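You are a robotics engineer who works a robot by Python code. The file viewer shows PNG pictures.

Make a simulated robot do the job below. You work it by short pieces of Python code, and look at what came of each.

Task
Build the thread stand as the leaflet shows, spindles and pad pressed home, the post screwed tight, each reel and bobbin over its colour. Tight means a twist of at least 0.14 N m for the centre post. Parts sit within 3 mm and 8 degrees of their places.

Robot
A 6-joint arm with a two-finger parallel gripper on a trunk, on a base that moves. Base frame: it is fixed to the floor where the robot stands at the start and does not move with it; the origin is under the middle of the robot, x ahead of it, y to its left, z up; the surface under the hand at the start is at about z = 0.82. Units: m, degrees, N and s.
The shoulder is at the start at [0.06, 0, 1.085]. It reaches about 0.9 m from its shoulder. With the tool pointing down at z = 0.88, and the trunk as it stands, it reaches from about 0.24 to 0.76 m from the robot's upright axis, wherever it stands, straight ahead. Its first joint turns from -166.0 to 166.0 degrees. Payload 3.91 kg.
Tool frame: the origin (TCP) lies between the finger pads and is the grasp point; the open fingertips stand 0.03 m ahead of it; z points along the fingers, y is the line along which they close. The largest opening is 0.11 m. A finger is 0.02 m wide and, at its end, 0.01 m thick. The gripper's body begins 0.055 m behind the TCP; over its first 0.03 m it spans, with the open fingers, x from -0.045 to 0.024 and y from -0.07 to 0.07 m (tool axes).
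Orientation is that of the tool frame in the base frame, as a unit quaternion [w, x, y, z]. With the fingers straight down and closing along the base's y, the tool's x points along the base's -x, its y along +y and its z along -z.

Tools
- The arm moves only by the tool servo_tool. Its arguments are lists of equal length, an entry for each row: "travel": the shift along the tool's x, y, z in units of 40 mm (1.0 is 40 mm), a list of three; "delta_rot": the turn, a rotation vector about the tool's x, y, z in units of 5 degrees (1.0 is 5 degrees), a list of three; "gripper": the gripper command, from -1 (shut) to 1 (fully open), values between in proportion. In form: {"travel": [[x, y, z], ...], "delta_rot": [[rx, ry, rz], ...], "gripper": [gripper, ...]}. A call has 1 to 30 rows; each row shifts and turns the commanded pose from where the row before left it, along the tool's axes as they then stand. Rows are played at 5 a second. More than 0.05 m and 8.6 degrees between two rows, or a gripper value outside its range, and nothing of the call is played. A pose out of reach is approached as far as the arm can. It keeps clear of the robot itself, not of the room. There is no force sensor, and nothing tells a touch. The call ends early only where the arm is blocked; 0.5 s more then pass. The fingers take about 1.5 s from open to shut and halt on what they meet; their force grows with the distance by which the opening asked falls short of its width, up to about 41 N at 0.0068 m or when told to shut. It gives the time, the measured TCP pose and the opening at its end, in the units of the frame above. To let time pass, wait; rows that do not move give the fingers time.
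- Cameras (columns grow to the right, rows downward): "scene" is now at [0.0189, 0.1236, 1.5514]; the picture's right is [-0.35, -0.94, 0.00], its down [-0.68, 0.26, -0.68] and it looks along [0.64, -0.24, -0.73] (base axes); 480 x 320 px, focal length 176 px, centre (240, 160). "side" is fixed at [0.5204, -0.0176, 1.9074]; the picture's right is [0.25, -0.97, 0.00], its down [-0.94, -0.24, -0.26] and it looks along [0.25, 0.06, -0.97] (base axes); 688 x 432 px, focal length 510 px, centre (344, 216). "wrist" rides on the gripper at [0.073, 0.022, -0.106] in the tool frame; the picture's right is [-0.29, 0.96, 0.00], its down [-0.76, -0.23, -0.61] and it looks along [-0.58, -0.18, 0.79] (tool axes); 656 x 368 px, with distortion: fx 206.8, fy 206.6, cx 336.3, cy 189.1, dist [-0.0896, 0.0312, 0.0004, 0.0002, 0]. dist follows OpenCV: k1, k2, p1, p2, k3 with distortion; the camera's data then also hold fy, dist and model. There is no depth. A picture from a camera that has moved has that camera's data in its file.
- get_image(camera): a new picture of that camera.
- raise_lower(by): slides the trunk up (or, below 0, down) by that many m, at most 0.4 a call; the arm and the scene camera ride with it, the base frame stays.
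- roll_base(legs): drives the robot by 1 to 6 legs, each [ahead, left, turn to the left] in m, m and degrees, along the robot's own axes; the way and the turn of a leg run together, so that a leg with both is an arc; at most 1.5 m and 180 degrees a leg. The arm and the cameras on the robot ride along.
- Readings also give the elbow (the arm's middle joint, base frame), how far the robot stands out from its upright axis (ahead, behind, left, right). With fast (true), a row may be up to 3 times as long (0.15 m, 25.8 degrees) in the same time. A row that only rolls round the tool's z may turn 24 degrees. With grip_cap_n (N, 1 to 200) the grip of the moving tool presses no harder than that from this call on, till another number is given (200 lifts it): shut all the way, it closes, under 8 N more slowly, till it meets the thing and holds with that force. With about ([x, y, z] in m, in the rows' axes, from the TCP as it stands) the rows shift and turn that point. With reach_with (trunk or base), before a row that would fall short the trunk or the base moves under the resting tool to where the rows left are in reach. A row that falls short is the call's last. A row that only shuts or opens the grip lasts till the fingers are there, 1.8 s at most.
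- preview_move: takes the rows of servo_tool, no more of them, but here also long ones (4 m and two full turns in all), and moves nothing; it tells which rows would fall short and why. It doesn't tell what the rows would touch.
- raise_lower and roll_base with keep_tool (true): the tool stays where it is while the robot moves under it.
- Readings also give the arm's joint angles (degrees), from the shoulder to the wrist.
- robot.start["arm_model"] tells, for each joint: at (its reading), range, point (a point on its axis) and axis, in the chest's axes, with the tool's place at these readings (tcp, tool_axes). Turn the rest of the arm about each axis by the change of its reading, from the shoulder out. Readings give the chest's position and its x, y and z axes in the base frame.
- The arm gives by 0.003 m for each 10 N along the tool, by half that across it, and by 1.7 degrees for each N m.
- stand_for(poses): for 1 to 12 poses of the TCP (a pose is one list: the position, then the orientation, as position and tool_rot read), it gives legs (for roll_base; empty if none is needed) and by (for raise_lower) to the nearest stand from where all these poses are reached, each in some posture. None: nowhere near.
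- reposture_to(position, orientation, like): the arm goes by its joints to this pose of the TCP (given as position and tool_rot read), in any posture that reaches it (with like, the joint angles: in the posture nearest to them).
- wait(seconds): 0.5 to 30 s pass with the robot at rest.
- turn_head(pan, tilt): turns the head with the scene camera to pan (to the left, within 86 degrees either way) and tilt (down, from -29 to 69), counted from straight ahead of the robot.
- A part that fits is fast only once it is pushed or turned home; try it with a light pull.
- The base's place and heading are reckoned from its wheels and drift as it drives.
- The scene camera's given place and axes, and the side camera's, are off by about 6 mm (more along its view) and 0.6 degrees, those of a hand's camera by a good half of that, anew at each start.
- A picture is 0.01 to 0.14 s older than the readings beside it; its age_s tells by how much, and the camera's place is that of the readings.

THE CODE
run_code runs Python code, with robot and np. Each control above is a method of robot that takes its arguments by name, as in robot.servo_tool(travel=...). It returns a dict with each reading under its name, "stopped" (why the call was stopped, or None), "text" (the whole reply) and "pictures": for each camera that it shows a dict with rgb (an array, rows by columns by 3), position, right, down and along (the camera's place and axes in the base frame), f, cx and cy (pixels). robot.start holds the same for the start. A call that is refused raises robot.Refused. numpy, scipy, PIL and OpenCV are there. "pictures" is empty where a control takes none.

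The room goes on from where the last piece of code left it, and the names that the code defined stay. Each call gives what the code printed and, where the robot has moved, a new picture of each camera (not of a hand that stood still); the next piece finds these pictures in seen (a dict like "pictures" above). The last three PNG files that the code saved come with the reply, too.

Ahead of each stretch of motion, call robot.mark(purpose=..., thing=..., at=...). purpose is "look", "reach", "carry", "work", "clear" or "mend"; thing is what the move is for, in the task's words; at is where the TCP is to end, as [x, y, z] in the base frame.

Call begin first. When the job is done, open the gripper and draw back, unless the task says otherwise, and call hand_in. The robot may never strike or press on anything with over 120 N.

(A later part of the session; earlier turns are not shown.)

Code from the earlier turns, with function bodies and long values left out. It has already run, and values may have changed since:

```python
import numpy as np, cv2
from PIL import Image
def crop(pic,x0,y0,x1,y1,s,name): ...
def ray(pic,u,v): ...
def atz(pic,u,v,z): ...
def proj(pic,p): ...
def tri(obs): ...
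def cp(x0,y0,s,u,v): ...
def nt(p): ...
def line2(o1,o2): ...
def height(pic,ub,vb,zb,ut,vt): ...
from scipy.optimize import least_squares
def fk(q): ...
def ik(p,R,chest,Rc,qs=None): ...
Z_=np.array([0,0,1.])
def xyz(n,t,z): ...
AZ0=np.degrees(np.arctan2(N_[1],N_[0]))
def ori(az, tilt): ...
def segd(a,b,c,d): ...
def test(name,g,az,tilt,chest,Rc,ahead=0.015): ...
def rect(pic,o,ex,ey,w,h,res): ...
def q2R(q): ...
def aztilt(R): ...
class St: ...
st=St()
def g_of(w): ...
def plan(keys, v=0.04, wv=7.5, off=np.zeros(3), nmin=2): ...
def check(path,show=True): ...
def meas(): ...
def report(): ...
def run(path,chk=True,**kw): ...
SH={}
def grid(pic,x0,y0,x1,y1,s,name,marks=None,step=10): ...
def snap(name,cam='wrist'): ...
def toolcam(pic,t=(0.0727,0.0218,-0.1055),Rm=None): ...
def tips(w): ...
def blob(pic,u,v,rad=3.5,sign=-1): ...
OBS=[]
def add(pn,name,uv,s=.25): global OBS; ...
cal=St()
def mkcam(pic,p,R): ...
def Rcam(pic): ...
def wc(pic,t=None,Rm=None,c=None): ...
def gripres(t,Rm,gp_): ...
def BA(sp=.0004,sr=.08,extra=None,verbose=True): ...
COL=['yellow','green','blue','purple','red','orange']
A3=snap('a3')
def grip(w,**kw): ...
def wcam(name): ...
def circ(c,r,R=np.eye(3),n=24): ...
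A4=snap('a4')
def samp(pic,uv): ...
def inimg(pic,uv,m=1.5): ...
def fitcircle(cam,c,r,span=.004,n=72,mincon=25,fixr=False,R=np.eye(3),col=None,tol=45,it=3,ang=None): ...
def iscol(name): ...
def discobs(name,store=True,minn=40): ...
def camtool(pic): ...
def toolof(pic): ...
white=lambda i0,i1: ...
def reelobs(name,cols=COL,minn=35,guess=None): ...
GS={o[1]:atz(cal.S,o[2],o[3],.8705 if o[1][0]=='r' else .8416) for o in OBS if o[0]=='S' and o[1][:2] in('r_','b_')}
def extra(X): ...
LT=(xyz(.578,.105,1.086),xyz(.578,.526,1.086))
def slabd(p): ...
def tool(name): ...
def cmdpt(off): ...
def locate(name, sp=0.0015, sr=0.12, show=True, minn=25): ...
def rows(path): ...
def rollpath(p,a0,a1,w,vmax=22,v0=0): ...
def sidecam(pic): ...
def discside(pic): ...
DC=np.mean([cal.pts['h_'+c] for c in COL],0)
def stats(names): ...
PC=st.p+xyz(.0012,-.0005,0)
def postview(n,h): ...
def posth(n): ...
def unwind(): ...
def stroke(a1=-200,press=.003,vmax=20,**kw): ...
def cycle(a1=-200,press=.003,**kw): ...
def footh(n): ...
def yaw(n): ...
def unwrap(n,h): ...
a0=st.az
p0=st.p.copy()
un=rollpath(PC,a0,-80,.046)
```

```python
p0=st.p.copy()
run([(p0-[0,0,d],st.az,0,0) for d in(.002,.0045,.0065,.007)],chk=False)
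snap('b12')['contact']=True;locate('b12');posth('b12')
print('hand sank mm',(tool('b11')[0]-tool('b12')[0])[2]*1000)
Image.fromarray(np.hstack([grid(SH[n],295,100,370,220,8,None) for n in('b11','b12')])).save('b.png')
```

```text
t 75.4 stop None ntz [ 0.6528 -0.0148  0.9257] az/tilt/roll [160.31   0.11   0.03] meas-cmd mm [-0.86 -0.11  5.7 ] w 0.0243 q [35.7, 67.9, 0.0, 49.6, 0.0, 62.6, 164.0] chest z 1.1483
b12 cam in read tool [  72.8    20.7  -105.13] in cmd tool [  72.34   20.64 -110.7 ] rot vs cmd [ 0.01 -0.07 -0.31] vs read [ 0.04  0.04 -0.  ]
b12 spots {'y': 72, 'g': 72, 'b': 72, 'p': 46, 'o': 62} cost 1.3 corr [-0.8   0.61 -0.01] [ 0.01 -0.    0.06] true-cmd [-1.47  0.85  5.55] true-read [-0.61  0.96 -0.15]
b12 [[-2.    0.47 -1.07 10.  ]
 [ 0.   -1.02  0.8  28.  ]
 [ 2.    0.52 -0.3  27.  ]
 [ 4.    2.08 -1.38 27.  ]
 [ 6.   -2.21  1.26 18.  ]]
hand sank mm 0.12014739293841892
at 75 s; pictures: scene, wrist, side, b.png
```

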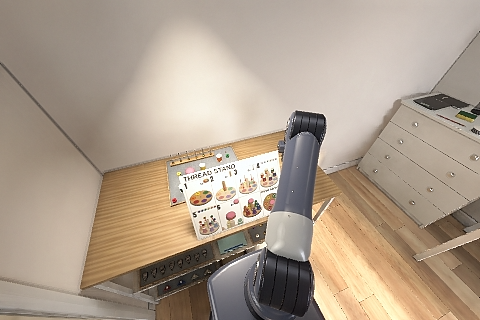

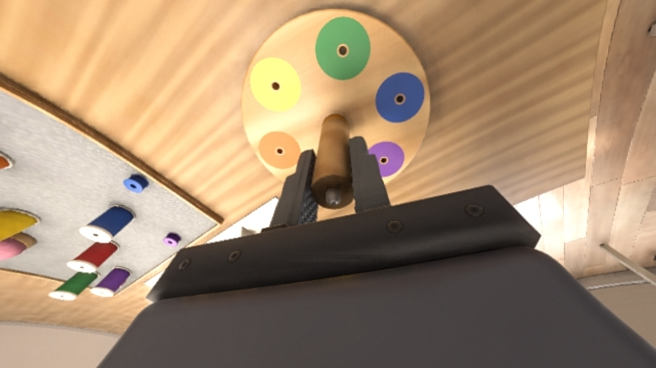

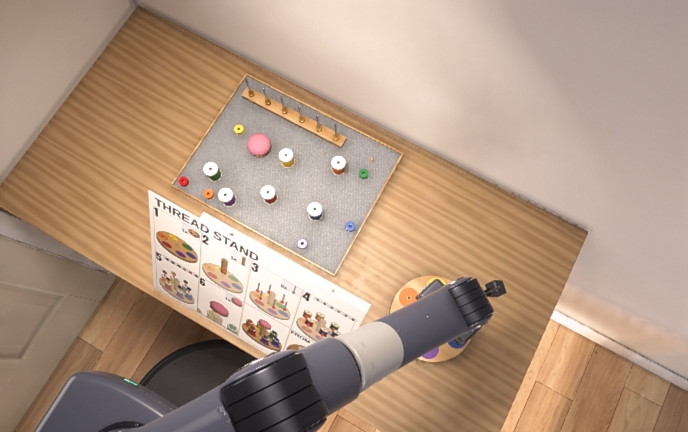

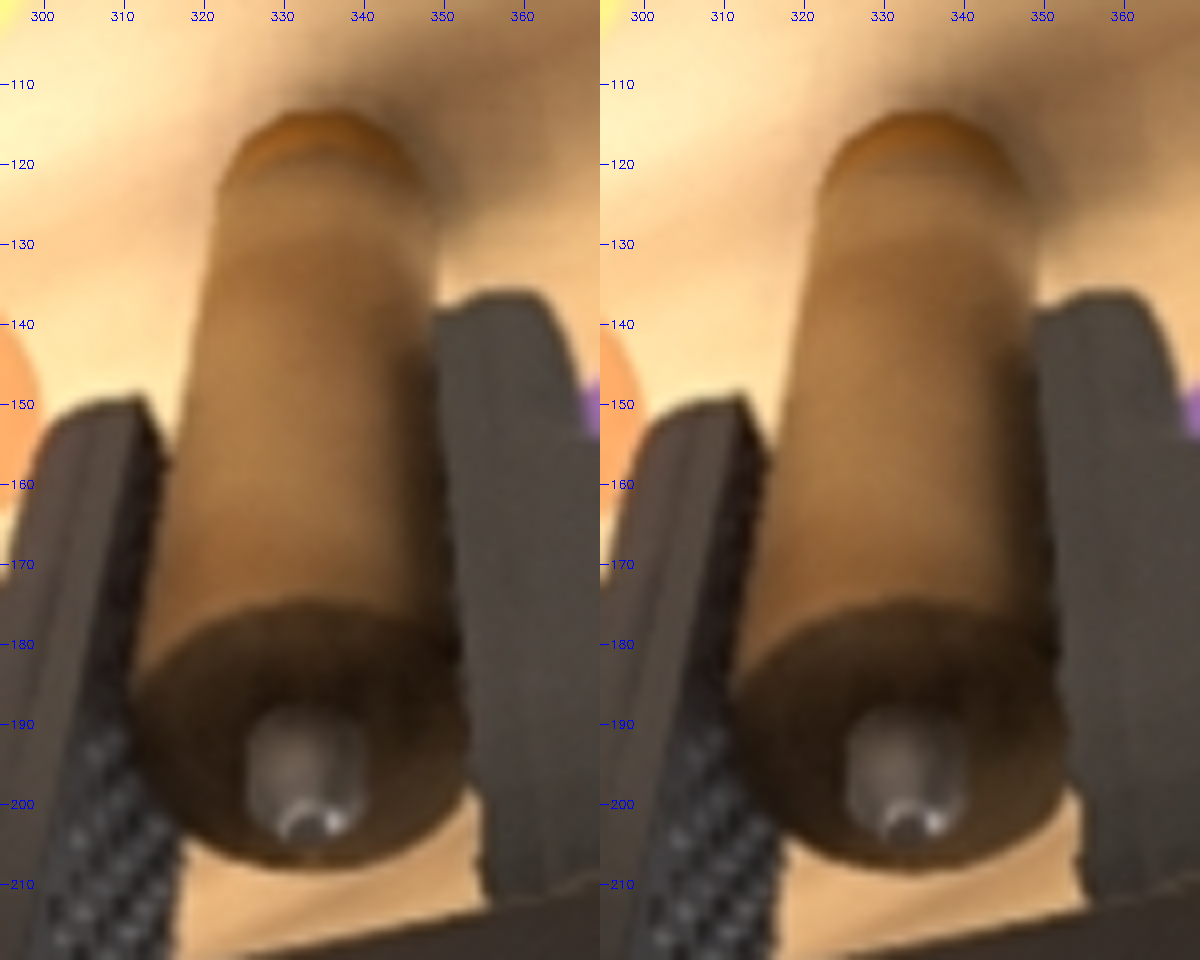

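```python
for n in ['b2','b3','b5','b6','b7','b8','b10']:
    for c,o in SH[n]['disc'].items():
        if o['n']>50: add(n,'h_'+c,o['uv'],.12 if o['n']>60 else .25)
RR=.0159
for n in ['a1','a2','a5','b2']: reelobs(n,guess=GS)
BA(extra=extra,sp=.00035,sr=.07,verbose=False)
DC=np.mean([cal.pts['h_'+c] for c in COL],0);print('DC',nt(DC)*1000)
stats(['a1','a2','a3','a4','a5','a6','b1','b5','b6','b10'])
for k in sorted(cal.pts): print(k,np.round(nt(cal.pts[k])*1000,1),end='; ')
def cmarks(n,ks,r=.007):
    return proj(wcam(n),np.vstack([circ(cal.pts[f'c{i}'],r) for i in ks]+[circ(cal.pts[f'c{i}']-[0,0,.005],r,n=12) for i in ks]+[cal.pts[f't{i}'][None] for i in ks]))
grid(A3,410,0,640,150,6,'a.png',cmarks('a3',[4,5,6]))
tc=toolcam(A4,cal.t,cal.R)
for uv in[(348.5,138.5),(363,137),(367.5,154),(374,153.5),(380,180),(390,205)]:
    o,d=ray(tc,*uv);print(np.round((o+d*(.0098-o[0])/d[0])*1000,1))
```

```text
a1 r_yellow d [0.09 0.08] r 15.97 n 70 rms 0.23
a1 r_blue d [-0.09  0.01] r 15.83 n 68 rms 0.14
a1 r_orange d [-0.04 -0.16] r 16.08 n 71 rms 0.20
a2 r_orange d [-0.07  0.09] r 15.99 n 72 rms 0.12
a5 r_blue d [0.68 0.93] r 16.75 n 45 rms 0.24
b2 r_green d [ 0.95 -3.69] r 16.41 n 41 rms 0.24
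b2 r_blue d [-0.75  1.48] r 16.71 n 46 rms 0.25
b2 r_red d [ 0.34 -2.27] r 15.93 n 55 rms 0.23
cost 54.4 n 239 mount dt [-4.61  0.64  2.81] +- [0.27 0.16 0.59] dr [ 0.38 -0.33 -0.15] +- [0.04 0.07 0.05] grip [  1.2   9.7  29.6  46.2  25.3 -65.   23.7  55.5 -75.1  22.8]
DC [653.4684 -14.1112 840.2779]
a1 cmd [-0.2 -0.2 -0.9] [-0.17  0.11  0.09] read [0.1 0.2 1.1] [-0.08  0.02 -0.06] cam [0.1 0.8 0.3] [-0.02  0.02 -0.09]
a2 cmd [-0.3  0.6 -1.7] [ 0.09  0.27 -0.03] read [-0.4 -0.4 -0.6] [-0.02 -0.04 -0.13] cam [-1.2 -0.5 -0.1] [0.   0.06 0.07]
a3 cmd [-0.2  0.4 -0.7] [-0.08  0.26 -0.  ] read [ 0.4 -0.5  0.2] [-0.07 -0.04 -0.08] cam [-0.3  0.5  0.4] [ 0.07 -0.07  0.11]
a4 cmd [-0.5 -0.2 -0.8] [ 0.07  0.04 -0.02] read [ 0.4 -0.5  0.2] [-0.06 -0.05 -0.02] cam [0.5 0.2 0.5] [0.02 0.02 0.04]
a5 cmd [-0.1 -0.7 -0.2] [-0.01  0.08 -0.3 ] read [ 0.3  0.4 -0.1] [ 0.03 -0.11 -0.01] cam [ 0.2 -0.4  0. ] [ 0.   -0.01  0.05]
a6 cmd [-0.4 -0.5 -1.1] [0.13 0.14 0.03] read [ 0.1  0.1 -1. ] [-0.01 -0.04 -0.1 ] cam [ 0.4 -1.   1.8] [-0.09 -0.02 -0.03]
b1 cmd [-0.4  0.4 -1.4] [0.11 0.03 0.08] read [ 0.1 -0.4  0.1] [-0.04 -0.04 -0.13] cam [-0.3 -0.3  0.4] [-0.01  0.05  0.11]
b5 cmd [-1.2  0.6 -1.3] [0.02 0.12 0.15] read [ 0.1 -0.8  1. ] [ 0.02  0.   -0.05] cam [ 0.8 -0.3 -0.4] [-0.05 -0.04  0.05]
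b6 cmd [-0.7  1.  -0.9] [0.12 0.3  0.35] read [-0.6  0.2  0.2] [ 0.01 -0.03 -0.02] cam [ 1.   0.5 -0.4] [ 0.02 -0.04  0.03]
b10 cmd [-0.7  0.4 -0.9] [-0.01  0.13  0.3 ] read [ 0.4 -0.1  0.6] [ 0.02 -0.03 -0.11] cam [-0.6 -0.2  0.2] [ 0.   -0.01 -0.03]
b_blue [743.  227.2 840.2]; b_green [864.2 258.7 840.2]; b_purple [660.9 299.2 840.2]; b_yellow [823.1 558.5 840.2]; c1 [909.4 576.  850.6]; c2 [908.6 531.2 850.6]; c3 [908.6 486.5 850.6]; c4 [907.7 441.5 850.6]; c5 [907.4 396.8 850.6]; c6 [907.3 352.  850.6]; h_blue [640.6 -74.8 840.3]; h_green [699.5 -55.6 840.3]; h_orange [666.4  46.5 840.3]; h_purple [594.5 -33.3 840.3]; h_red [607.4  27.4 840.2]; h_yellow [712.4   5.1 840.4]; post [902.8 257.4 927.4]; r_blue [733.5 307.5 869.6]; r_green [704.9 550.7 869.7]; r_orange [849.7 314.1 869.6]; r_red [718.8 414.  869.7]; r_yellow [810.7 423.  869.6]; rk1 [897.3 333.3 837.8]; rk2 [914.  330.6 852.2]; t1 [909.7 575.9 911. ]; t2 [908.9 531.  911. ]; t3 [908.9 486.5 911. ]; t4 [908.  441.3 911. ]; t5 [907.9 396.8 911. ]; t6 [907.5 352.3 911. ]; [ 9.8 13.1 29.1]
[ 9.8 22.8 25.4]
[ 9.8 23.   1.7]
[ 9.8 26.5  0.4]
[  9.8  25.7 -24.9]
[  9.8  26.8 -42.4]
at 75 s; pictures: a.png
```

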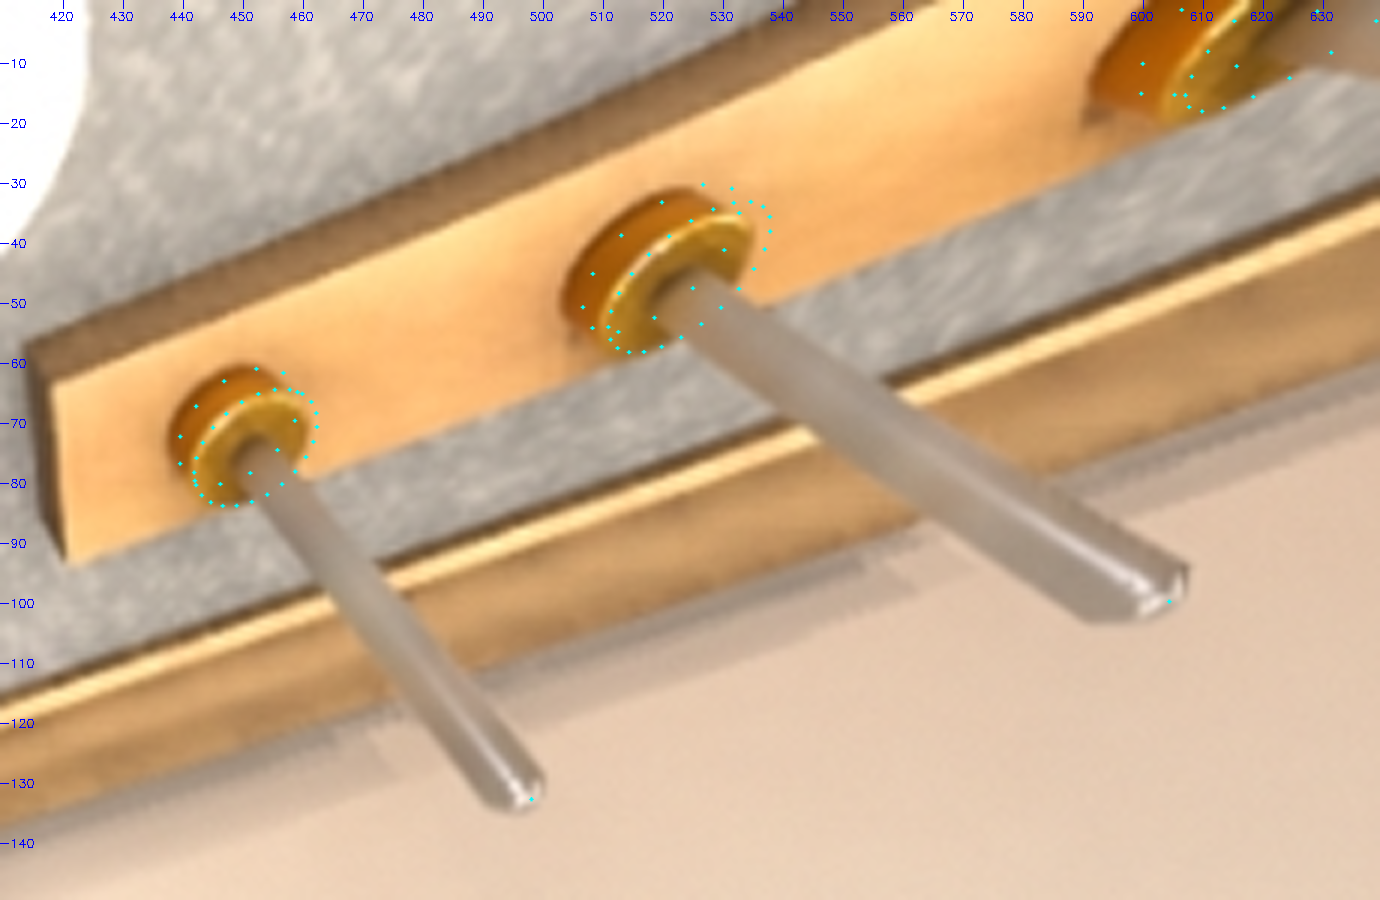

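```python
OBS=[o for o in OBS if not(o[0] in('a5','b2') and o[1][:2]=='r_') and o[1][:2]!='rk']
add('a3','c6',(451.4,74.4),.3);add('a3','t6',(497.3,132.0),.5);add('a3','c5',(522.6,46.4),.4);add('a3','t5',(603,98.6),.7)
BA(extra=extra,sp=.00035,sr=.07,verbose=False)
DC=np.mean([cal.pts['h_'+c] for c in COL],0);HO={c:np.r_[cal.pts['h_'+c][:2],DC[2]] for c in COL}
for i in range(1,7): print(i,nt(cal.pts[f'c{i}'])*1000,nt(cal.pts[f't{i}'])*1000)
CB=np.array([-.0004,.0003,-.001])
LOC={}
for o in OBS:
    if o[0]=='S' and o[1][:2] in('r_','b_'): LOC[o[1]]=atz(cal.S,o[2],o[3],.8696 if o[1][0]=='r' else .8402)
for k in LOC:
    if k in cal.pts and k not in('r_green','r_red'): LOC[k]=cal.pts[k].copy()
LOC['pad']=atz(cal.S,*cp(160,60,5,494,420),.85)
print({k:np.round(nt(v)*1000,1).tolist() for k,v in LOC.items()})
OB={'post':(DC[:2],.012,.84,.940),'peg':(DC[:2],.004,.94,.951),'pad':(LOC['pad'][:2],.025,.83,.856)}
for k,v in LOC.items():
    if k[:2]=='r_':OB[k]=(v[:2],.016,.83,.8696)
    if k[:2]=='b_':OB[k]=(v[:2],.0105,.83,.8402)
for i in range(1,7): OB[f's{i}']=(cal.pts[f'c{i}'][:2],.003,.84,.911)
def obpts(skip=()):
    out=[];nm=[]
    for k,(c,r,z0,z1) in OB.items():
        if k in skip: continue
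        for z in np.linspace(z0,z1,max(2,int((z1-z0)/.008))):
            q=circ(np.r_[c,z],r,n=16 if r>.005 else 4);out.append(q);nm+=[k]*len(q)
    return np.vstack(out),nm
def handboxes(w):
    h=w/2+.001;B=[]
    for s in(-1,1):
        for y0,y1,z0,z1 in[(h,h+.0105,0,.03),(h,h+.0145,-.055,0)]:
            B.append(((-.01,min(s*y0,s*y1),z0),(.01,max(s*y0,s*y1),z1)))
    return B+[((-.045,-.07,-.085),(.024,.07,-.055)),((-.05,-.075,-.13),(.045,.075,-.085)),((.04,-.005,-.14),(.098,.047,-.092))]
def handclear(p,R,w,X,nm,only=None):
    L=(X-p)@R;best=(9,None,None)
    for j,(a,b) in enumerate(handboxes(w)):
        if only is not None and j not in only: continue
        d=np.linalg.norm(np.maximum(np.maximum(np.array(a)-L,L-np.array(b)),0),axis=1);i=d.argmin()
        if d[i]<best[0]:best=(round(float(d[i]),4),nm[i],j)
    return best
ch=np.array(st.r['chest position']);ch[2]=1.146;Rc=np.array(st.r['chest axes']).T;sh=ch+Rc@np.array([.06,0,0])
def azof(p): d=nt(p)-nt(sh);return float(np.degrees(np.arctan2(d[1],d[0])))
def ev(g,az,tl,ah,w,skip=()):
    R=ori(az,tl);p=g-R[:,2]*ah;q,e,J=ik(p,R,ch,Rc);X,nm=obpts(skip)
    hp=[p+R@np.array(x) for x in [(a,b,c) for a in(-.045,.03) for b in(-.075,0,.075) for c in(-.055,-.1)]+[(.095,.04,-.106),(.095,0,-.106),(.09,.022,-.13)]]
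    return 'az %4.0f tl %3.0f e %.1f q4 %3.0f q5 %4.0f q7 %4.0f reach %.3f fore %.3f wrist %.3f leaf %.3f'%(az,tl,e*1000,q[3],q[4],q[6],np.linalg.norm(J[5]-J[1]),segd(J[4],J[5],*LT),segd(J[5],p-R[:,2]*.1,*LT),min(slabd(x) for x in hp)),handclear(p,R,w,X,nm)
for i in range(1,7):
    g=np.r_[cal.pts[f'c{i}'][:2],.898]
    for tl in(20,24,28,32): print(i,*ev(g,azof(g),tl,.017,.02,[f's{i}']))
for c in COL:
    g=np.r_[HO[c][:2],.892]
    for az in(-120,-90,-60,-30,0,30): print(c,*ev(g,az,25,.017,.02))
```

```text
cost 53.2 n 237 mount dt [-4.64  0.66  2.85] +- [0.28 0.19 0.6 ] dr [ 0.39 -0.32 -0.14] +- [0.05 0.08 0.05] grip [  1.1   9.7  29.6  46.2  25.3 -64.9  23.7  55.5 -75.   22.8]
1 [910.0222 576.7342 849.4329] [910.2792 576.6602 910.1194]
2 [909.2127 531.8306 849.4481] [909.4082 531.5906 910.1114]
3 [909.276  487.0385 849.4273] [909.5158 487.0151 910.0913]
4 [908.3917 442.1242 849.4615] [908.599  441.8684 910.0951]
5 [908.0568 397.1004 849.3856] [908.2907 397.2758 910.1011]
6 [907.9859 352.2043 849.4161] [908.1587 352.5182 910.0882]
{'r_yellow': [810.8, 423.1, 869.2], 'r_orange': [849.9, 314.1, 869.1], 'r_green': [704.6, 550.5, 869.6], 'r_purple': [669.8, 491.0, 869.6], 'r_red': [718.6, 413.9, 869.6], 'r_blue': [733.6, 307.5, 869.2], 'b_yellow': [823.1, 558.5, 840.1], 'b_green': [864.2, 258.7, 840.1], 'b_red': [657.8, 602.3, 840.2], 'b_orange': [659.1, 536.4, 840.2], 'b_purple': [660.9, 299.1, 840.2], 'b_blue': [743.1, 227.2, 840.1], 'pad': [810.1, 495.4, 850.0]}
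1 az   17 tl  20 e 11.0 q4   2 q5    0 q7    0 reach 0.699 fore 0.045 wrist 0.247 leaf 0.215 (0.0142, 's2', 1)
1 az   17 tl  24 e 0.8 q4   2 q5    0 q7    0 reach 0.699 fore 0.043 wrist 0.246 leaf 0.212 (0.0142, 's2', 1)
1 az   17 tl  28 e 0.0 q4  15 q5    0 q7    0 reach 0.687 fore 0.059 wrist 0.233 leaf 0.208 (0.0142, 's2', 1)
1 az   17 tl  32 e 0.0 q4  23 q5    0 q7    0 reach 0.674 fore 0.068 wrist 0.220 leaf 0.202 (0.0142, 's2', 1)
2 az   14 tl  20 e 1.6 q4   2 q5    0 q7    0 reach 0.699 fore 0.051 wrist 0.256 leaf 0.204 (0.015, 's3', 1)
2 az   14 tl  24 e 0.0 q4  14 q5    0 q7    0 reach 0.687 fore 0.065 wrist 0.244 leaf 0.197 (0.015, 's3', 1)
2 az   14 tl  28 e 0.0 q4  23 q5    0 q7    0 reach 0.674 fore 0.075 wrist 0.230 leaf 0.190 (0.015, 's3', 1)
2 az   14 tl  32 e 0.0 q4  30 q5   -0 q7    0 reach 0.661 fore 0.079 wrist 0.217 leaf 0.183 (0.015, 's3', 1)
3 az   11 tl  20 e 0.0 q4  11 q5    0 q7    0 reach 0.691 fore 0.065 wrist 0.257 leaf 0.193 (0.0155, 's4', 1)
3 az   11 tl  24 e 0.0 q4  21 q5    0 q7    0 reach 0.677 fore 0.077 wrist 0.243 leaf 0.185 (0.0155, 's4', 1)
3 az   11 tl  28 e 0.0 q4  28 q5   -0 q7    0 reach 0.664 fore 0.084 wrist 0.229 leaf 0.177 (0.0155, 's4', 1)
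3 az   11 tl  32 e 0.0 q4  34 q5   -0 q7    0 reach 0.651 fore 0.086 wrist 0.216 leaf 0.170 (0.0155, 's4', 1)
4 az    7 tl  20 e 0.0 q4  17 q5    0 q7    0 reach 0.683 fore 0.076 wrist 0.256 leaf 0.187 (0.0163, 's5', 1)
4 az    7 tl  24 e 0.0 q4  26 q5    0 q7    0 reach 0.669 fore 0.086 wrist 0.241 leaf 0.179 (0.0163, 's5', 1)
4 az    7 tl  28 e 0.0 q4  32 q5   -0 q7    0 reach 0.656 fore 0.090 wrist 0.227 leaf 0.171 (0.0163, 's5', 1)
4 az    7 tl  32 e 0.0 q4  38 q5   -0 q7    0 reach 0.643 fore 0.091 wrist 0.214 leaf 0.164 (0.0163, 's5', 1)
5 az    4 tl  20 e 0.0 q4  20 q5    0 q7    0 reach 0.679 fore 0.082 wrist 0.255 leaf 0.187 (0.0167, 's6', 1)
5 az    4 tl  24 e 0.0 q4  28 q5   -0 q7    0 reach 0.665 fore 0.090 wrist 0.240 leaf 0.180 (0.0167, 's6', 1)
5 az    4 tl  28 e 0.0 q4  34 q5   -0 q7    0 reach 0.651 fore 0.094 wrist 0.226 leaf 0.174 (0.0167, 's6', 1)
5 az    4 tl  32 e 0.0 q4  40 q5   -0 q7    0 reach 0.639 fore 0.094 wrist 0.213 leaf 0.167 (0.0168, 's6', 1)
6 az    1 tl  20 e 0.0 q4  21 q5   -0 q7    0 reach 0.677 fore 0.084 wrist 0.255 leaf 0.195 (0.0173, 's5', 3)
6 az    1 tl  24 e 0.0 q4  29 q5   -0 q7    0 reach 0.663 fore 0.092 wrist 0.240 leaf 0.188 (0.0174, 's5', 3)
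6 az    1 tl  28 e 0.0 q4  35 q5   -0 q7    0 reach 0.649 fore 0.095 wrist 0.226 leaf 0.183 (0.0176, 's5', 3)
6 az    1 tl  32 e 0.0 q4  40 q5   -0 q7    0 reach 0.637 fore 0.095 wrist 0.212 leaf 0.177 (0.0178, 's5', 3)
yellow az -120 tl  25 e 0.0 q4  32 q5  -26 q7  105 reach 0.657 fore 0.077 wrist 0.178 leaf 0.113 (0.0256, 'post', 0)
yellow az  -90 tl  25 e 0.0 q4  50 q5  -29 q7   83 reach 0.609 fore 0.080 wrist 0.135 leaf 0.105 (0.025, 'peg', 4)
yellow az  -60 tl  25 e 0.0 q4  61 q5  -25 q7   51 reach 0.572 fore 0.062 wrist 0.090 leaf 0.083 (0.0115, 'peg', 4)
yellow az  -30 tl  25 e 0.0 q4  65 q5    1 q7   -3 reach 0.559 fore 0.055 wrist 0.075 leaf 0.069 (0.0, 'peg', 4)
yellow az    0 tl  25 e 0.0 q4  60 q5   26 q7  -55 reach 0.575 fore 0.083 wrist 0.108 leaf 0.084 (0.001, 'peg', 4)
yellow az   30 tl  25 e 0.0 q4  49 q5   29 q7  -85 reach 0.613 fore 0.109 wrist 0.155 leaf 0.107 (0.0025, 'peg', 4)
green az -120 tl  25 e 0.0 q4  24 q5  -26 q7   99 reach 0.672 fore 0.062 wrist 0.186 leaf 0.144 (0.0119, 'peg', 4)
green az  -90 tl  25 e 0.0 q4  45 q5  -28 q7   76 reach 0.625 fore 0.072 wrist 0.139 leaf 0.124 (0.0, 'peg', 4)
green az  -60 tl  25 e 0.0 q4  56 q5  -20 q7   42 reach 0.591 fore 0.071 wrist 0.109 leaf 0.112 (0.001, 'peg', 4)
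green az  -30 tl  25 e 0.0 q4  58 q5    6 q7  -12 reach 0.583 fore 0.092 wrist 0.121 leaf 0.090 (0.0034, 'peg', 4)
green az    0 tl  25 e 0.0 q4  52 q5   25 q7  -58 reach 0.603 fore 0.126 wrist 0.163 leaf 0.124 (0.0, 'peg', 4)
green az   30 tl  25 e 0.0 q4  37 q5   28 q7  -86 reach 0.644 fore 0.144 wrist 0.208 leaf 0.142 (0.0088, 'peg', 4)
blue az -120 tl  25 e 0.0 q4  43 q5  -28 q7  100 reach 0.631 fore 0.076 wrist 0.147 leaf 0.112 (0.0019, 'peg', 4)
blue az  -90 tl  25 e 0.0 q4  58 q5  -30 q7   76 reach 0.585 fore 0.073 wrist 0.107 leaf 0.111 (0.0025, 'peg', 4)
blue az  -60 tl  25 e 0.0 q4  66 q5  -20 q7   38 reach 0.554 fore 0.086 wrist 0.100 leaf 0.073 (0.0, 'peg', 4)
blue az  -30 tl  25 e 0.0 q4  67 q5   13 q7  -23 reach 0.550 fore 0.123 wrist 0.134 leaf 0.082 (0.0092, 'peg', 4)
blue az    0 tl  25 e 0.0 q4  61 q5   29 q7  -68 reach 0.574 fore 0.162 wrist 0.181 leaf 0.112 (0.0223, 'peg', 4)
blue az   30 tl  25 e 0.0 q4  47 q5   29 q7  -94 reach 0.617 fore 0.183 wrist 0.219 leaf 0.129 (0.0247, 'post', 2)
purple az -120 tl  25 e 0.0 q4  62 q5  -31 q7  107 reach 0.570 fore 0.059 wrist 0.086 leaf 0.055 (0.0, 'peg', 4)
purple az  -90 tl  25 e 0.0 q4  74 q5  -36 q7   85 reach 0.524 fore 0.043 wrist 0.048 leaf 0.062 (0.0088, 'peg', 4)
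purple az  -60 tl  25 e 0.0 q4  81 q5  -29 q7   48 reach 0.493 fore 0.065 wrist 0.065 leaf 0.019 (0.0223, 'peg', 4)
purple az  -30 tl  25 e 0.0 q4  82 q5   19 q7  -29 reach 0.488 fore 0.112 wrist 0.112 leaf 0.036 (0.0244, 'post', 2)
purple az    0 tl  25 e 0.0 q4  77 q5   36 q7  -77 reach 0.513 fore 0.156 wrist 0.154 leaf 0.063 (0.0325, 'post', 2)
purple az   30 tl  25 e 0.0 q4  66 q5   33 q7 -101 reach 0.556 fore 0.183 wrist 0.184 leaf 0.078 (0.0342, 'post', 0)
red az -120 tl  25 e 0.0 q4  67 q5  -31 q7  114 reach 0.553 fore 0.057 wrist 0.073 leaf 0.034 (0.0228, 'peg', 4)
red az  -90 tl  25 e 0.0 q4  78 q5  -38 q7   94 reach 0.505 fore 0.027 wrist 0.029 leaf 0.012 (0.0246, 'post', 2)
red az  -60 tl  25 e 0.0 q4  86 q5  -38 q7   64 reach 0.470 fore 0.019 wrist 0.015 leaf 0.021 (0.0325, 'post', 2)
red az  -30 tl  25 e 0.0 q4  88 q5   12 q7  -17 reach 0.460 fore 0.061 wrist 0.058 leaf 0.002 (0.0341, 'post', 0)
red az    0 tl  25 e 0.0 q4  84 q5   40 q7  -76 reach 0.479 fore 0.101 wrist 0.095 leaf 0.011 (0.0253, 'post', 0)
red az   30 tl  25 e 0.0 q4  75 q5   36 q7 -101 reach 0.520 fore 0.132 wrist 0.125 leaf 0.027 (0.025, 'peg', 4)
orange az -120 tl  25 e 0.0 q4  53 q5  -28 q7  113 reach 0.599 fore 0.083 wrist 0.130 leaf 0.060 (0.0324, 'post', 2)
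orange az  -90 tl  25 e 0.0 q4  67 q5  -34 q7   92 reach 0.551 fore 0.065 wrist 0.088 leaf 0.063 (0.0342, 'post', 0)
orange az  -60 tl  25 e 0.0 q4  76 q5  -33 q7   62 reach 0.513 fore 0.036 wrist 0.042 leaf 0.023 (0.0254, 'post', 0)
orange az  -30 tl  25 e 0.0 q4  80 q5    0 q7   -1 reach 0.499 fore 0.015 wrist 0.015 leaf 0.029 (0.0254, 'peg', 4)
orange az    0 tl  25 e 0.0 q4  76 q5   33 q7  -63 reach 0.514 fore 0.057 wrist 0.058 leaf 0.027 (0.0114, 'peg', 4)
orange az   30 tl  25 e 0.0 q4  67 q5   34 q7  -92 reach 0.552 fore 0.093 wrist 0.103 leaf 0.049 (0.0, 'peg', 4)
at 75 s; pictures: none, as the robot has not moved
```

```python
st.held=None;st.skip=()
def check(path,show=True):
    ch=np.array(st.r['chest position']);ch[2]=min(ch[2],1.146);Rc=np.array(st.r['chest axes']).T;q=np.array(st.r['joint angles']);out=[];X,nm=obpts(st.skip);hc=(9,);pc=(9,)
    pp=(st.p,st.az,st.tilt,st.w)
    for i,(p,az,tl,w) in enumerate(path):
        R=ori(az,tl);qn,e,J=ik(p,R,ch,Rc,q);dq=np.abs(qn-q).max();q=qn
        hp=[p+R@np.array(x) for x in [(a,b,c) for a in(-.045,.03) for b in(-.075,0,.075) for c in(-.055,-.1)]+[(0,w/2+.012,.03),(0,-w/2-.012,.03),(0,0,.06),(.095,.04,-.106),(.095,0,-.106),(.09,.022,-.13)]]
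        out.append([e,segd(J[4],J[5],*LT),segd(J[5],p-R[:,2]*.1,*LT),min(slabd(x) for x in hp),q[3],abs(q[6]),np.linalg.norm(J[5]-J[1]),dq])
        for u in(.33,.66,1):
            pu=pp[0]+(p-pp[0])*u;Ru=ori(pp[1]+(az-pp[1])*u,pp[2]+(tl-pp[2])*u)
            h=handclear(pu,Ru,max(w,st.held['w'] if st.held else 0),X,nm)
            if h[0]<hc[0]:hc=(*h,i)
            if st.held:
                b=pu+Ru@st.held['bot'];dz=np.maximum(b[2]-X[:,2],0)+np.maximum(X[:,2]-b[2]-st.held['h'],0);d=np.hypot(np.maximum(np.linalg.norm(X[:,:2]-b[:2],axis=1)-st.held['r'],0),dz);j=d.argmin()
                if d[j]<pc[0]:pc=(round(float(d[j]),4),nm[j],i)
        pp=(p,az,tl,w)
    o=np.array(out);res=dict(rows=len(path),ikerr=o[:,0].max(),fore=o[:,1].min(),wrist=o[:,2].min(),hand=o[:,3].min(),q4=o[:,4].min(),q7=o[:,5].max(),reach=o[:,6].max(),dq=o[:,7].max())
    if show: print({k:round(float(v),3) for k,v in res.items()},'hand-ob',hc,'part-ob',pc)
    res['hc']=hc[0];res['pc']=pc[0]
    return res
def run(path,chk=True,mh=.004,**kw):
    if chk:
        c=check(path);assert c['ikerr']<.002 and c['fore']>.052 and c['wrist']>.055 and c['hand']>.012 and c['hc']>mh and c['pc']>.005,'unsafe path'
    for i in range(0,len(path),30):
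        seg=path[i:i+30];st.r=robot.servo_tool(**rows(seg),**kw)
        st.p,st.az,st.tilt,st.w=seg[-1];st.R=ori(st.az,st.tilt)
        if st.r['stopped']: print(st.r['text']);break
    report()
SOFF=np.array([0,0,.017])
def sgrasp(i): return np.r_[(cal.pts[f'c{i}'][:2]+cal.pts[f't{i}'][:2])/2,.898]-CB
robot.mark(purpose="clear",thing="centre post",at=(PC+[0,0,.07]).tolist())
p0=st.p.copy()
run([(p0+[0,0,.004],st.az,0,0),(p0+[0,0,.007],st.az,0,0),(p0+[0,0,.007],st.az,0,.048)],chk=False,grip_cap_n=200)
g=sgrasp(6);a=azof(g);tl=21;Rg=ori(a,tl)
path=plan([(np.r_[DC[:2],.975],-168,0,.048),(xyz(.72,.07,1.0),-115,3,.035),(xyz(.83,.25,.985),-45,14,.024),(g-Rg[:,2]*.045,a,tl,.022)],off=SOFF,wv=8.2)
check(path)
robot.mark(purpose="reach",thing="spindle",at=(g-Rg@SOFF).tolist())
st.skip=('s6',)
run(path)
snap('s6a');grid(SH['s6a'],240,0,656,230,3.5 and 3,'a.png',cmarks('s6a',[4,5,6]))
```

```text
t 76.5 stop None ntz [ 0.6523 -0.0145  0.9258] az/tilt/roll [160.31   0.11   0.03] meas-cmd mm [-1.44  0.16 -1.2 ] w 0.048 q [35.7, 67.5, 0.0, 50.2, 0.0, 62.3, 164.0] chest z 1.1467
{'rows': 28.0, 'ikerr': 0.0, 'fore': 0.117, 'wrist': 0.136, 'hand': 0.054, 'q4': 32.664, 'q7': 162.628, 'reach': 0.655, 'dq': 7.92} hand-ob (0.0125, 'post', 0, 2) part-ob (9,)
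{'rows': 28.0, 'ikerr': 0.0, 'fore': 0.117, 'wrist': 0.136, 'hand': 0.054, 'q4': 32.664, 'q7': 162.628, 'reach': 0.655, 'dq': 7.92} hand-ob (0.0125, 'post', 0, 2) part-ob (9,)
t 83.1 stop None ntz [0.8828 0.3541 0.9567] az/tilt/roll [ 1.05 20.89 -0.11] meas-cmd mm [-3.51  2.2  -0.18] w 0.0221 q [-0.9, 73.2, 0.0, 34.8, 0.0, 51.1, -0.2] chest z 1.1471
s6a cam in read tool [  73.8    20.21 -104.63] in cmd tool [  77.05   21.9  -105.86] rot vs cmd [ 0.07  0.15 -0.23] vs read [0.1  0.04 0.16]
at 83 s; pictures: scene, wrist, side, a.png
```

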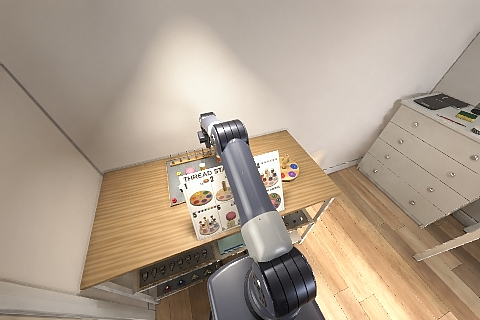

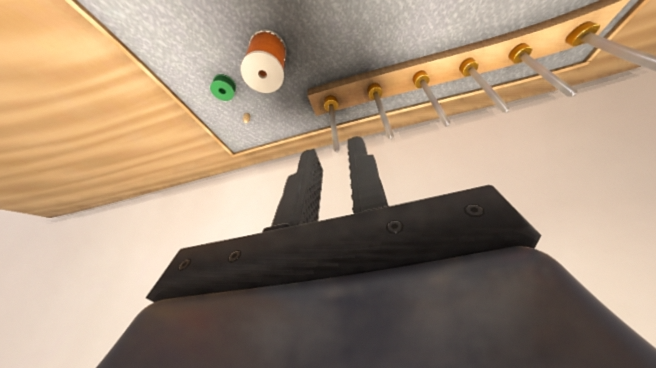

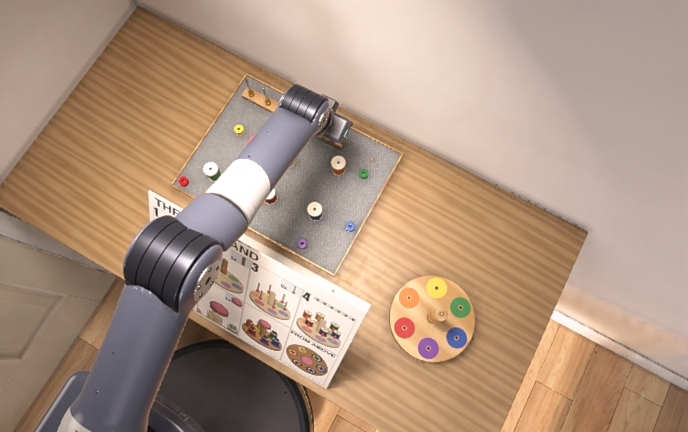

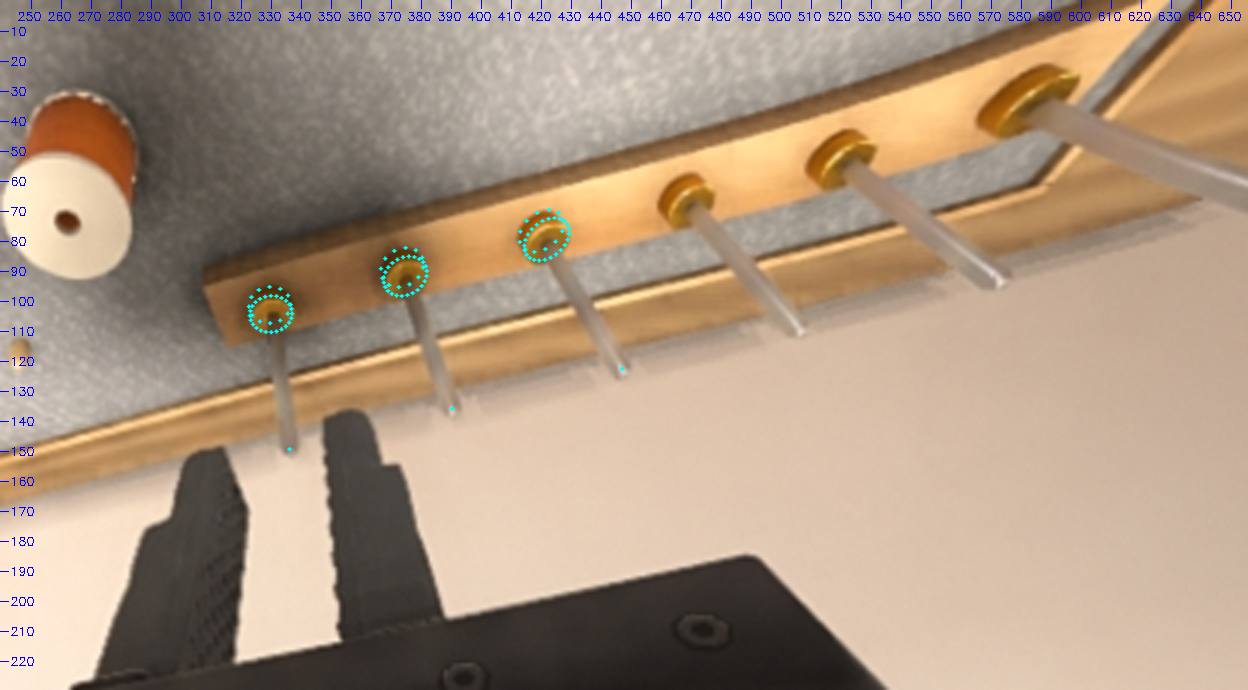

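```python
def silpts(cam,top,r,h,ax=Z_,n=48):
    e1=np.cross(ax,[1,0,0]);e1/=np.linalg.norm(e1);Rr=np.c_[e1,np.cross(ax,e1),ax]
    U=np.vstack([proj(cam,circ(top,r,Rr,n*2)),proj(cam,circ(top-ax*h,r,Rr,n*2))])
    hull=U[cv2.convexHull(U.astype(np.float32),returnPoints=False)[:,0]];hull=np.vstack([hull,hull[:1]])
    d=np.r_[0,np.cumsum(np.linalg.norm(np.diff(hull,axis=0),axis=1))];s=np.linspace(0,d[-1],n,endpoint=False)
    f=lambda s:np.c_[np.interp(s%d[-1],d,hull[:,0]),np.interp(s%d[-1],d,hull[:,1])]
    Q=f(s);t=f(s+.4)-f(s-.4);t/=np.linalg.norm(t,axis=1)[:,None];nn=np.c_[t[:,1],-t[:,0]]
    nn*=np.sign(((Q-Q.mean(0))*nn).sum(1))[:,None]
    return Q,nn
def edges(cam,Q,nn,feat,span,mincon):
    s=np.linspace(-span,span,33);uv=Q[:,None]+nn[:,None]*s[None,:,None];I=feat(samp(cam,uv))
    i0=I[:,:5].mean(1);i1=I[:,-5:].mean(1);ok=(i1-i0>mincon)&inimg(cam,uv).all(1);E=np.full(len(Q),np.nan)
    for j in np.where(ok)[0]:
        t=(I[j]-i0[j])/(i1[j]-i0[j]);x=np.where((t[:-1]<.5)&(t[1:]>=.5))[0]
        if len(x): x=x[np.argmin(abs(x-16))];E[j]=s[x]+(.5-t[x])/(t[x+1]-t[x])*(s[1]-s[0])
    return E
brass=lambda I:255*I[...,2]/(I[...,0]+8)
def fitsil(cam,top,r,h,feat=brass,span=2.5,mincon=35,ax=Z_,n=48,grow=True):
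    Q,nn=silpts(cam,top,r,h,ax,n);sft=np.zeros(2)
    for it in range(4):
        E=edges(cam,Q+sft,nn,feat,span if it<2 else min(span,2.2),mincon);ok=~np.isnan(E)
        if ok.sum()<10: return None
        o=least_squares(lambda x:np.r_[nn[ok]@x[:2]+x[2]-E[ok],x[2]*(.3 if grow else 10)],[0,0,0],loss='cauchy',f_scale=.3);sft+=o.x[:2]
    return dict(uv=proj(cam,top)+sft,sft=sft,grow=o.x[2],n=int((abs(o.fun[:-1])<.6).sum()),rms=float(np.sqrt(np.mean(np.minimum(o.fun[:-1]**2,1)))),pts=(Q+sft-o.x[:2]+nn*E[:,None])[ok])
CR,CH=.0068,.0052
def collobs(n,ks=range(1,7),store=True):
    cam=wcam(n);M=[]
    for i in ks:
        c=cal.pts[f'c{i}']
        if not inimg(cam,proj(cam,c),10): continue
        o=fitsil(cam,c,CR,CH)
        if o and o['n']>22:
            print(n,i,np.round(o['sft'],2),'grow %.2f n %d rms %.2f'%(o['grow'],o['n'],o['rms']));M.append(o['pts'])
            if store: add(n,f'c{i}',o['uv'],.2)
    return np.vstack(M) if M else None
SH['s6a']['contact']=True;SH['s6a'].pop('fp',None)
for n in('a1','a2','a3','a5'): collobs(n)
M=collobs('s6a')
add('s6a','b_green',blob(SH['s6a'],222,89.3,4),.25)
RR=.0155
o=fitcircle(wcam('s6a'),cal.pts['r_orange'],.0158,col=lambda a,b:a.min(1)-b.min(1)>20);print(o);add('s6a','r_orange',o['uv'],.2)
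grid(SH['s6a'],310,50,490,160,8,'a.png',M)
BA(extra=extra,sp=.00035,sr=.07,verbose=False)
for i in range(1,7): print(i,nt(cal.pts[f'c{i}'])*1000,nt(cal.pts[f't{i}'])*1000,cal.sd[f'c{i}']*1000)
stats(['s6a'])
```

```text
a1 1 [-0.99 -0.07] grow 0.17 n 40 rms 0.41
a1 2 [-1.    0.08] grow 0.09 n 43 rms 0.32
a1 3 [-0.84 -0.21] grow 0.09 n 44 rms 0.30
a1 4 [-0.74 -0.08] grow 0.08 n 47 rms 0.25
a1 5 [-0.49 -0.38] grow 0.07 n 48 rms 0.24
a1 6 [-0.37 -0.4 ] grow 0.17 n 44 rms 0.26
a2 4 [-1.55  0.79] grow 0.53 n 32 rms 0.45
a2 5 [-0.65  0.24] grow 0.36 n 38 rms 0.38
a2 6 [-0.38 -0.18] grow 0.30 n 37 rms 0.35
a3 5 [-2.17  0.48] grow 0.71 n 32 rms 0.44
a3 6 [-1.06 -0.3 ] grow 0.49 n 34 rms 0.43
a5 1 [-1.53 -0.58] grow 0.18 n 41 rms 0.36
a5 2 [-1.1  -0.71] grow 0.11 n 44 rms 0.30
a5 3 [-1.02 -0.91] grow -0.02 n 44 rms 0.26
a5 4 [-1.05 -0.7 ] grow 0.14 n 47 rms 0.31
a5 5 [-0.96 -0.73] grow 0.01 n 47 rms 0.24
a5 6 [-0.85 -0.83] grow -0.07 n 45 rms 0.31
s6a 1 [-0.21 -0.8 ] grow 0.67 n 33 rms 0.44
s6a 2 [-0.55 -0.1 ] grow 0.49 n 32 rms 0.42
s6a 3 [-0.2  -0.59] grow 0.40 n 36 rms 0.41
s6a 4 [ 0.03 -0.28] grow 0.22 n 38 rms 0.34
s6a 5 [ 0.49 -0.24] grow 0.34 n 43 rms 0.27
s6a 6 [ 0.91 -0.51] grow 0.47 n 33 rms 0.34
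{'c': array([0.9013, 0.0933, 0.8691]), 'r': np.float64(0.015921630296546682), 'n': 72, 'rms': 0.00022838531737887365, 'uv': array([262.2589,  73.3443])}
cost 60.1 n 265 mount dt [-4.52  0.67  2.75] +- [0.27 0.17 0.59] dr [ 0.39 -0.35 -0.15] +- [0.04 0.07 0.05] grip [  1.2   9.7  29.6  46.2  25.3 -65.   23.7  55.5 -75.1  22.9]
1 [910.7915 577.6464 847.3932] [910.7576 577.6591 909.7958] [0.7522 0.6387 0.8403]
2 [910.163  532.2393 847.6234] [909.9363 532.3603 909.7904] [0.7032 0.5345 0.838 ]
3 [909.929  487.3669 847.4541] [909.9739 487.6219 909.7707] [0.6433 0.4386 0.8254]
4 [909.4703 442.3907 847.5053] [908.9326 442.4377 909.7498] [0.5691 0.3611 0.8102]
5 [909.1257 397.4418 847.4266] [908.632  397.868  909.7757] [0.5036 0.3007 0.7868]
6 [908.9172 352.513  847.3404] [908.5749 352.9354 909.7433] [0.4647 0.2616 0.7837]
s6a cmd [-3.7  1.2 -0.8] [-0.17  0.14  0.24] read [-0.1 -1.  -0.6] [-0.06  0.03 -0.14] cam [0.7 1.  0.6] [-0.02 -0.01  0.05]
at 83 s; pictures: a.png
```

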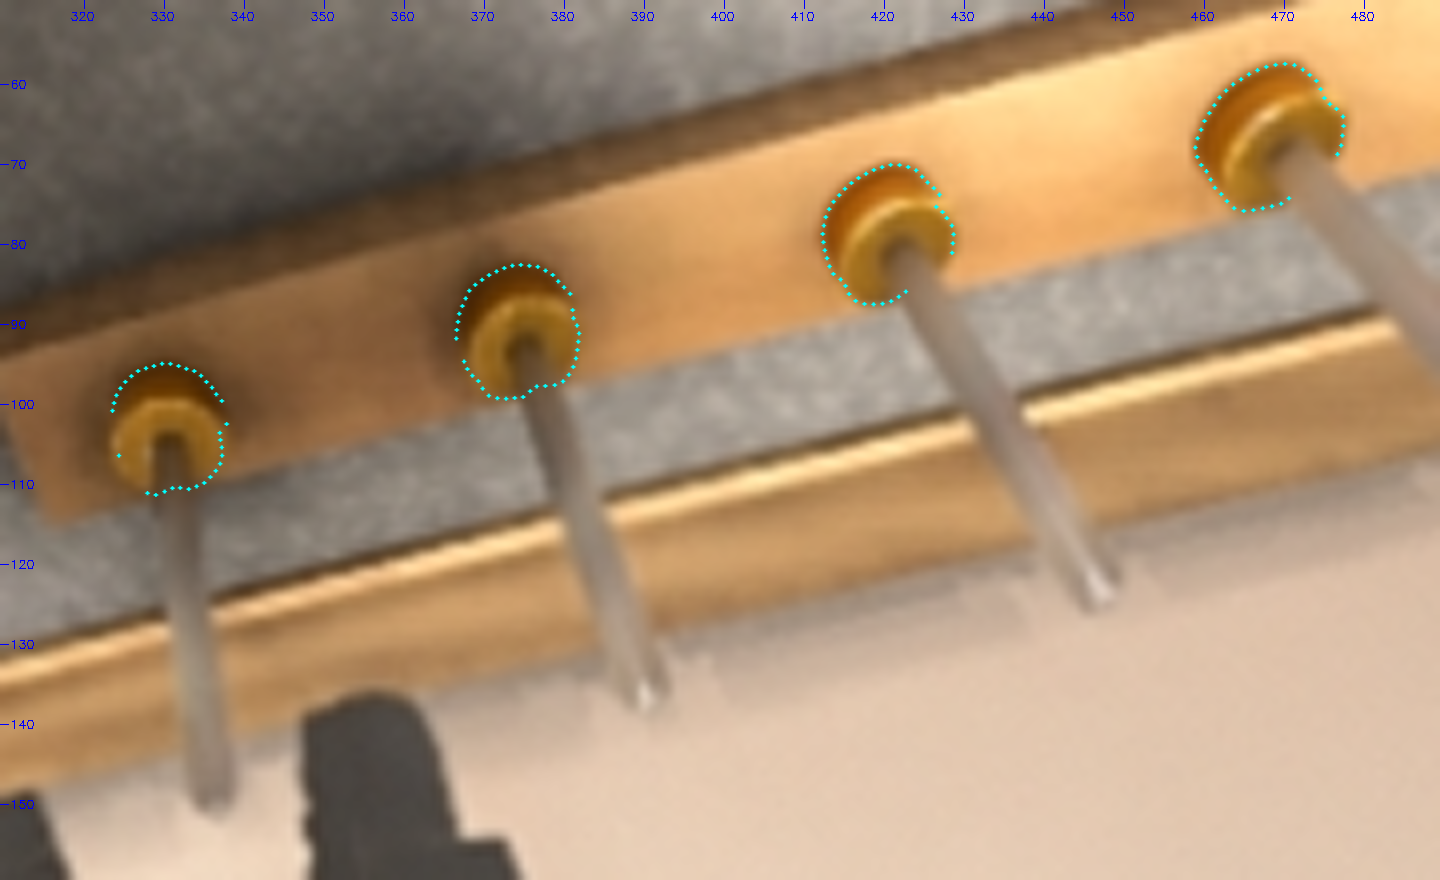

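```python
g=np.r_[cal.pts['c6'][:2]*.3+cal.pts['t6'][:2]*.7,.898]-xyz(-.002,.0007,-.001)
robot.mark(purpose="reach",thing="spindle",at=(g-st.R@SOFF).tolist())
run(plan([(g,st.az,st.tilt,.02)],off=SOFF,v=.02))
snap('s6b')['contact']=True
M=collobs('s6b')
add('s6b','b_green',blob(SH['s6b'],*proj(wcam('s6b'),cal.pts['b_green']),5),.3)
o=fitcircle(wcam('s6b'),cal.pts['r_orange'],.0158,col=lambda a,b:a.min(1)-b.min(1)>20);print(o);add('s6b','r_orange',o['uv'],.2)
BA(extra=extra,sp=.00035,sr=.07,verbose=False);stats(['s6b'])
p,R=tool('s6b');print('collar in tool',R.T@(cal.pts['c6']-p)*1000,'tip',R.T@(cal.pts['t6']-p)*1000)
grid(SH['s6b'],290,70,470,200,8,'a.png',cmarks('s6b',[4,5,6]))
grid(SH['s6b'],430,0,656,150,6,'b.png')
```

```text
{'rows': 5.0, 'ikerr': 0.0, 'fore': 0.088, 'wrist': 0.244, 'hand': 0.184, 'q4': 23.322, 'q7': 0.081, 'reach': 0.673, 'dq': 3.434} hand-ob (0.0174, 's5', 3, 4) part-ob (9,)
t 84.4 stop None ntz [0.902  0.3536 0.9138] az/tilt/roll [ 0.96 20.76  0.01] meas-cmd mm [-2.54  1.53 -1.07] w 0.0202 q [-0.9, 81.4, 0.0, 25.0, 0.2, 52.7, -0.3] chest z 1.1471
s6b cam in read tool [  72.98   22.7  -106.7 ] in cmd tool [  75.38   23.74 -106.95] rot vs cmd [-0.17  0.12 -0.17] vs read [-0.06 -0.11  0.09]
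s6b 2 [-1.7   0.85] grow 0.80 n 32 rms 0.52
s6b 3 [-1.07  0.6 ] grow 0.62 n 33 rms 0.46
s6b 4 [-0.63  0.48] grow 0.47 n 32 rms 0.45
s6b 5 [-0.86  0.53] grow 0.39 n 32 rms 0.38
s6b 6 [ 0.08 -0.03] grow 0.32 n 34 rms 0.41
{'c': array([0.901 , 0.0931, 0.8697]), 'r': np.float64(0.016083583319602135), 'n': 55, 'rms': 0.0002142536784795434, 'uv': array([234.401 ,  81.3871])}
cost 65.3 n 279 mount dt [-4.54  0.72  2.78] +- [0.26 0.17 0.59] dr [ 0.4  -0.35 -0.13] +- [0.04 0.07 0.05] grip [  1.2   9.7  29.6  46.3  25.3 -64.9  23.7  55.6 -75.1  22.8]
s6b cmd [-3.   2.1 -0.4] [0.05 0.22 0.29] read [-0.4  0.5  0.7] [ 0.04 -0.02  0.01] cam [ 0.2 -0.4 -0.5] [-0.05  0.09  0.07]
collar in tool [16.9063 -1.7727 65.6531] tip [-4.8892 -1.3605  7.0139]
at 84 s; pictures: scene, wrist, side, a.png, b.png
```

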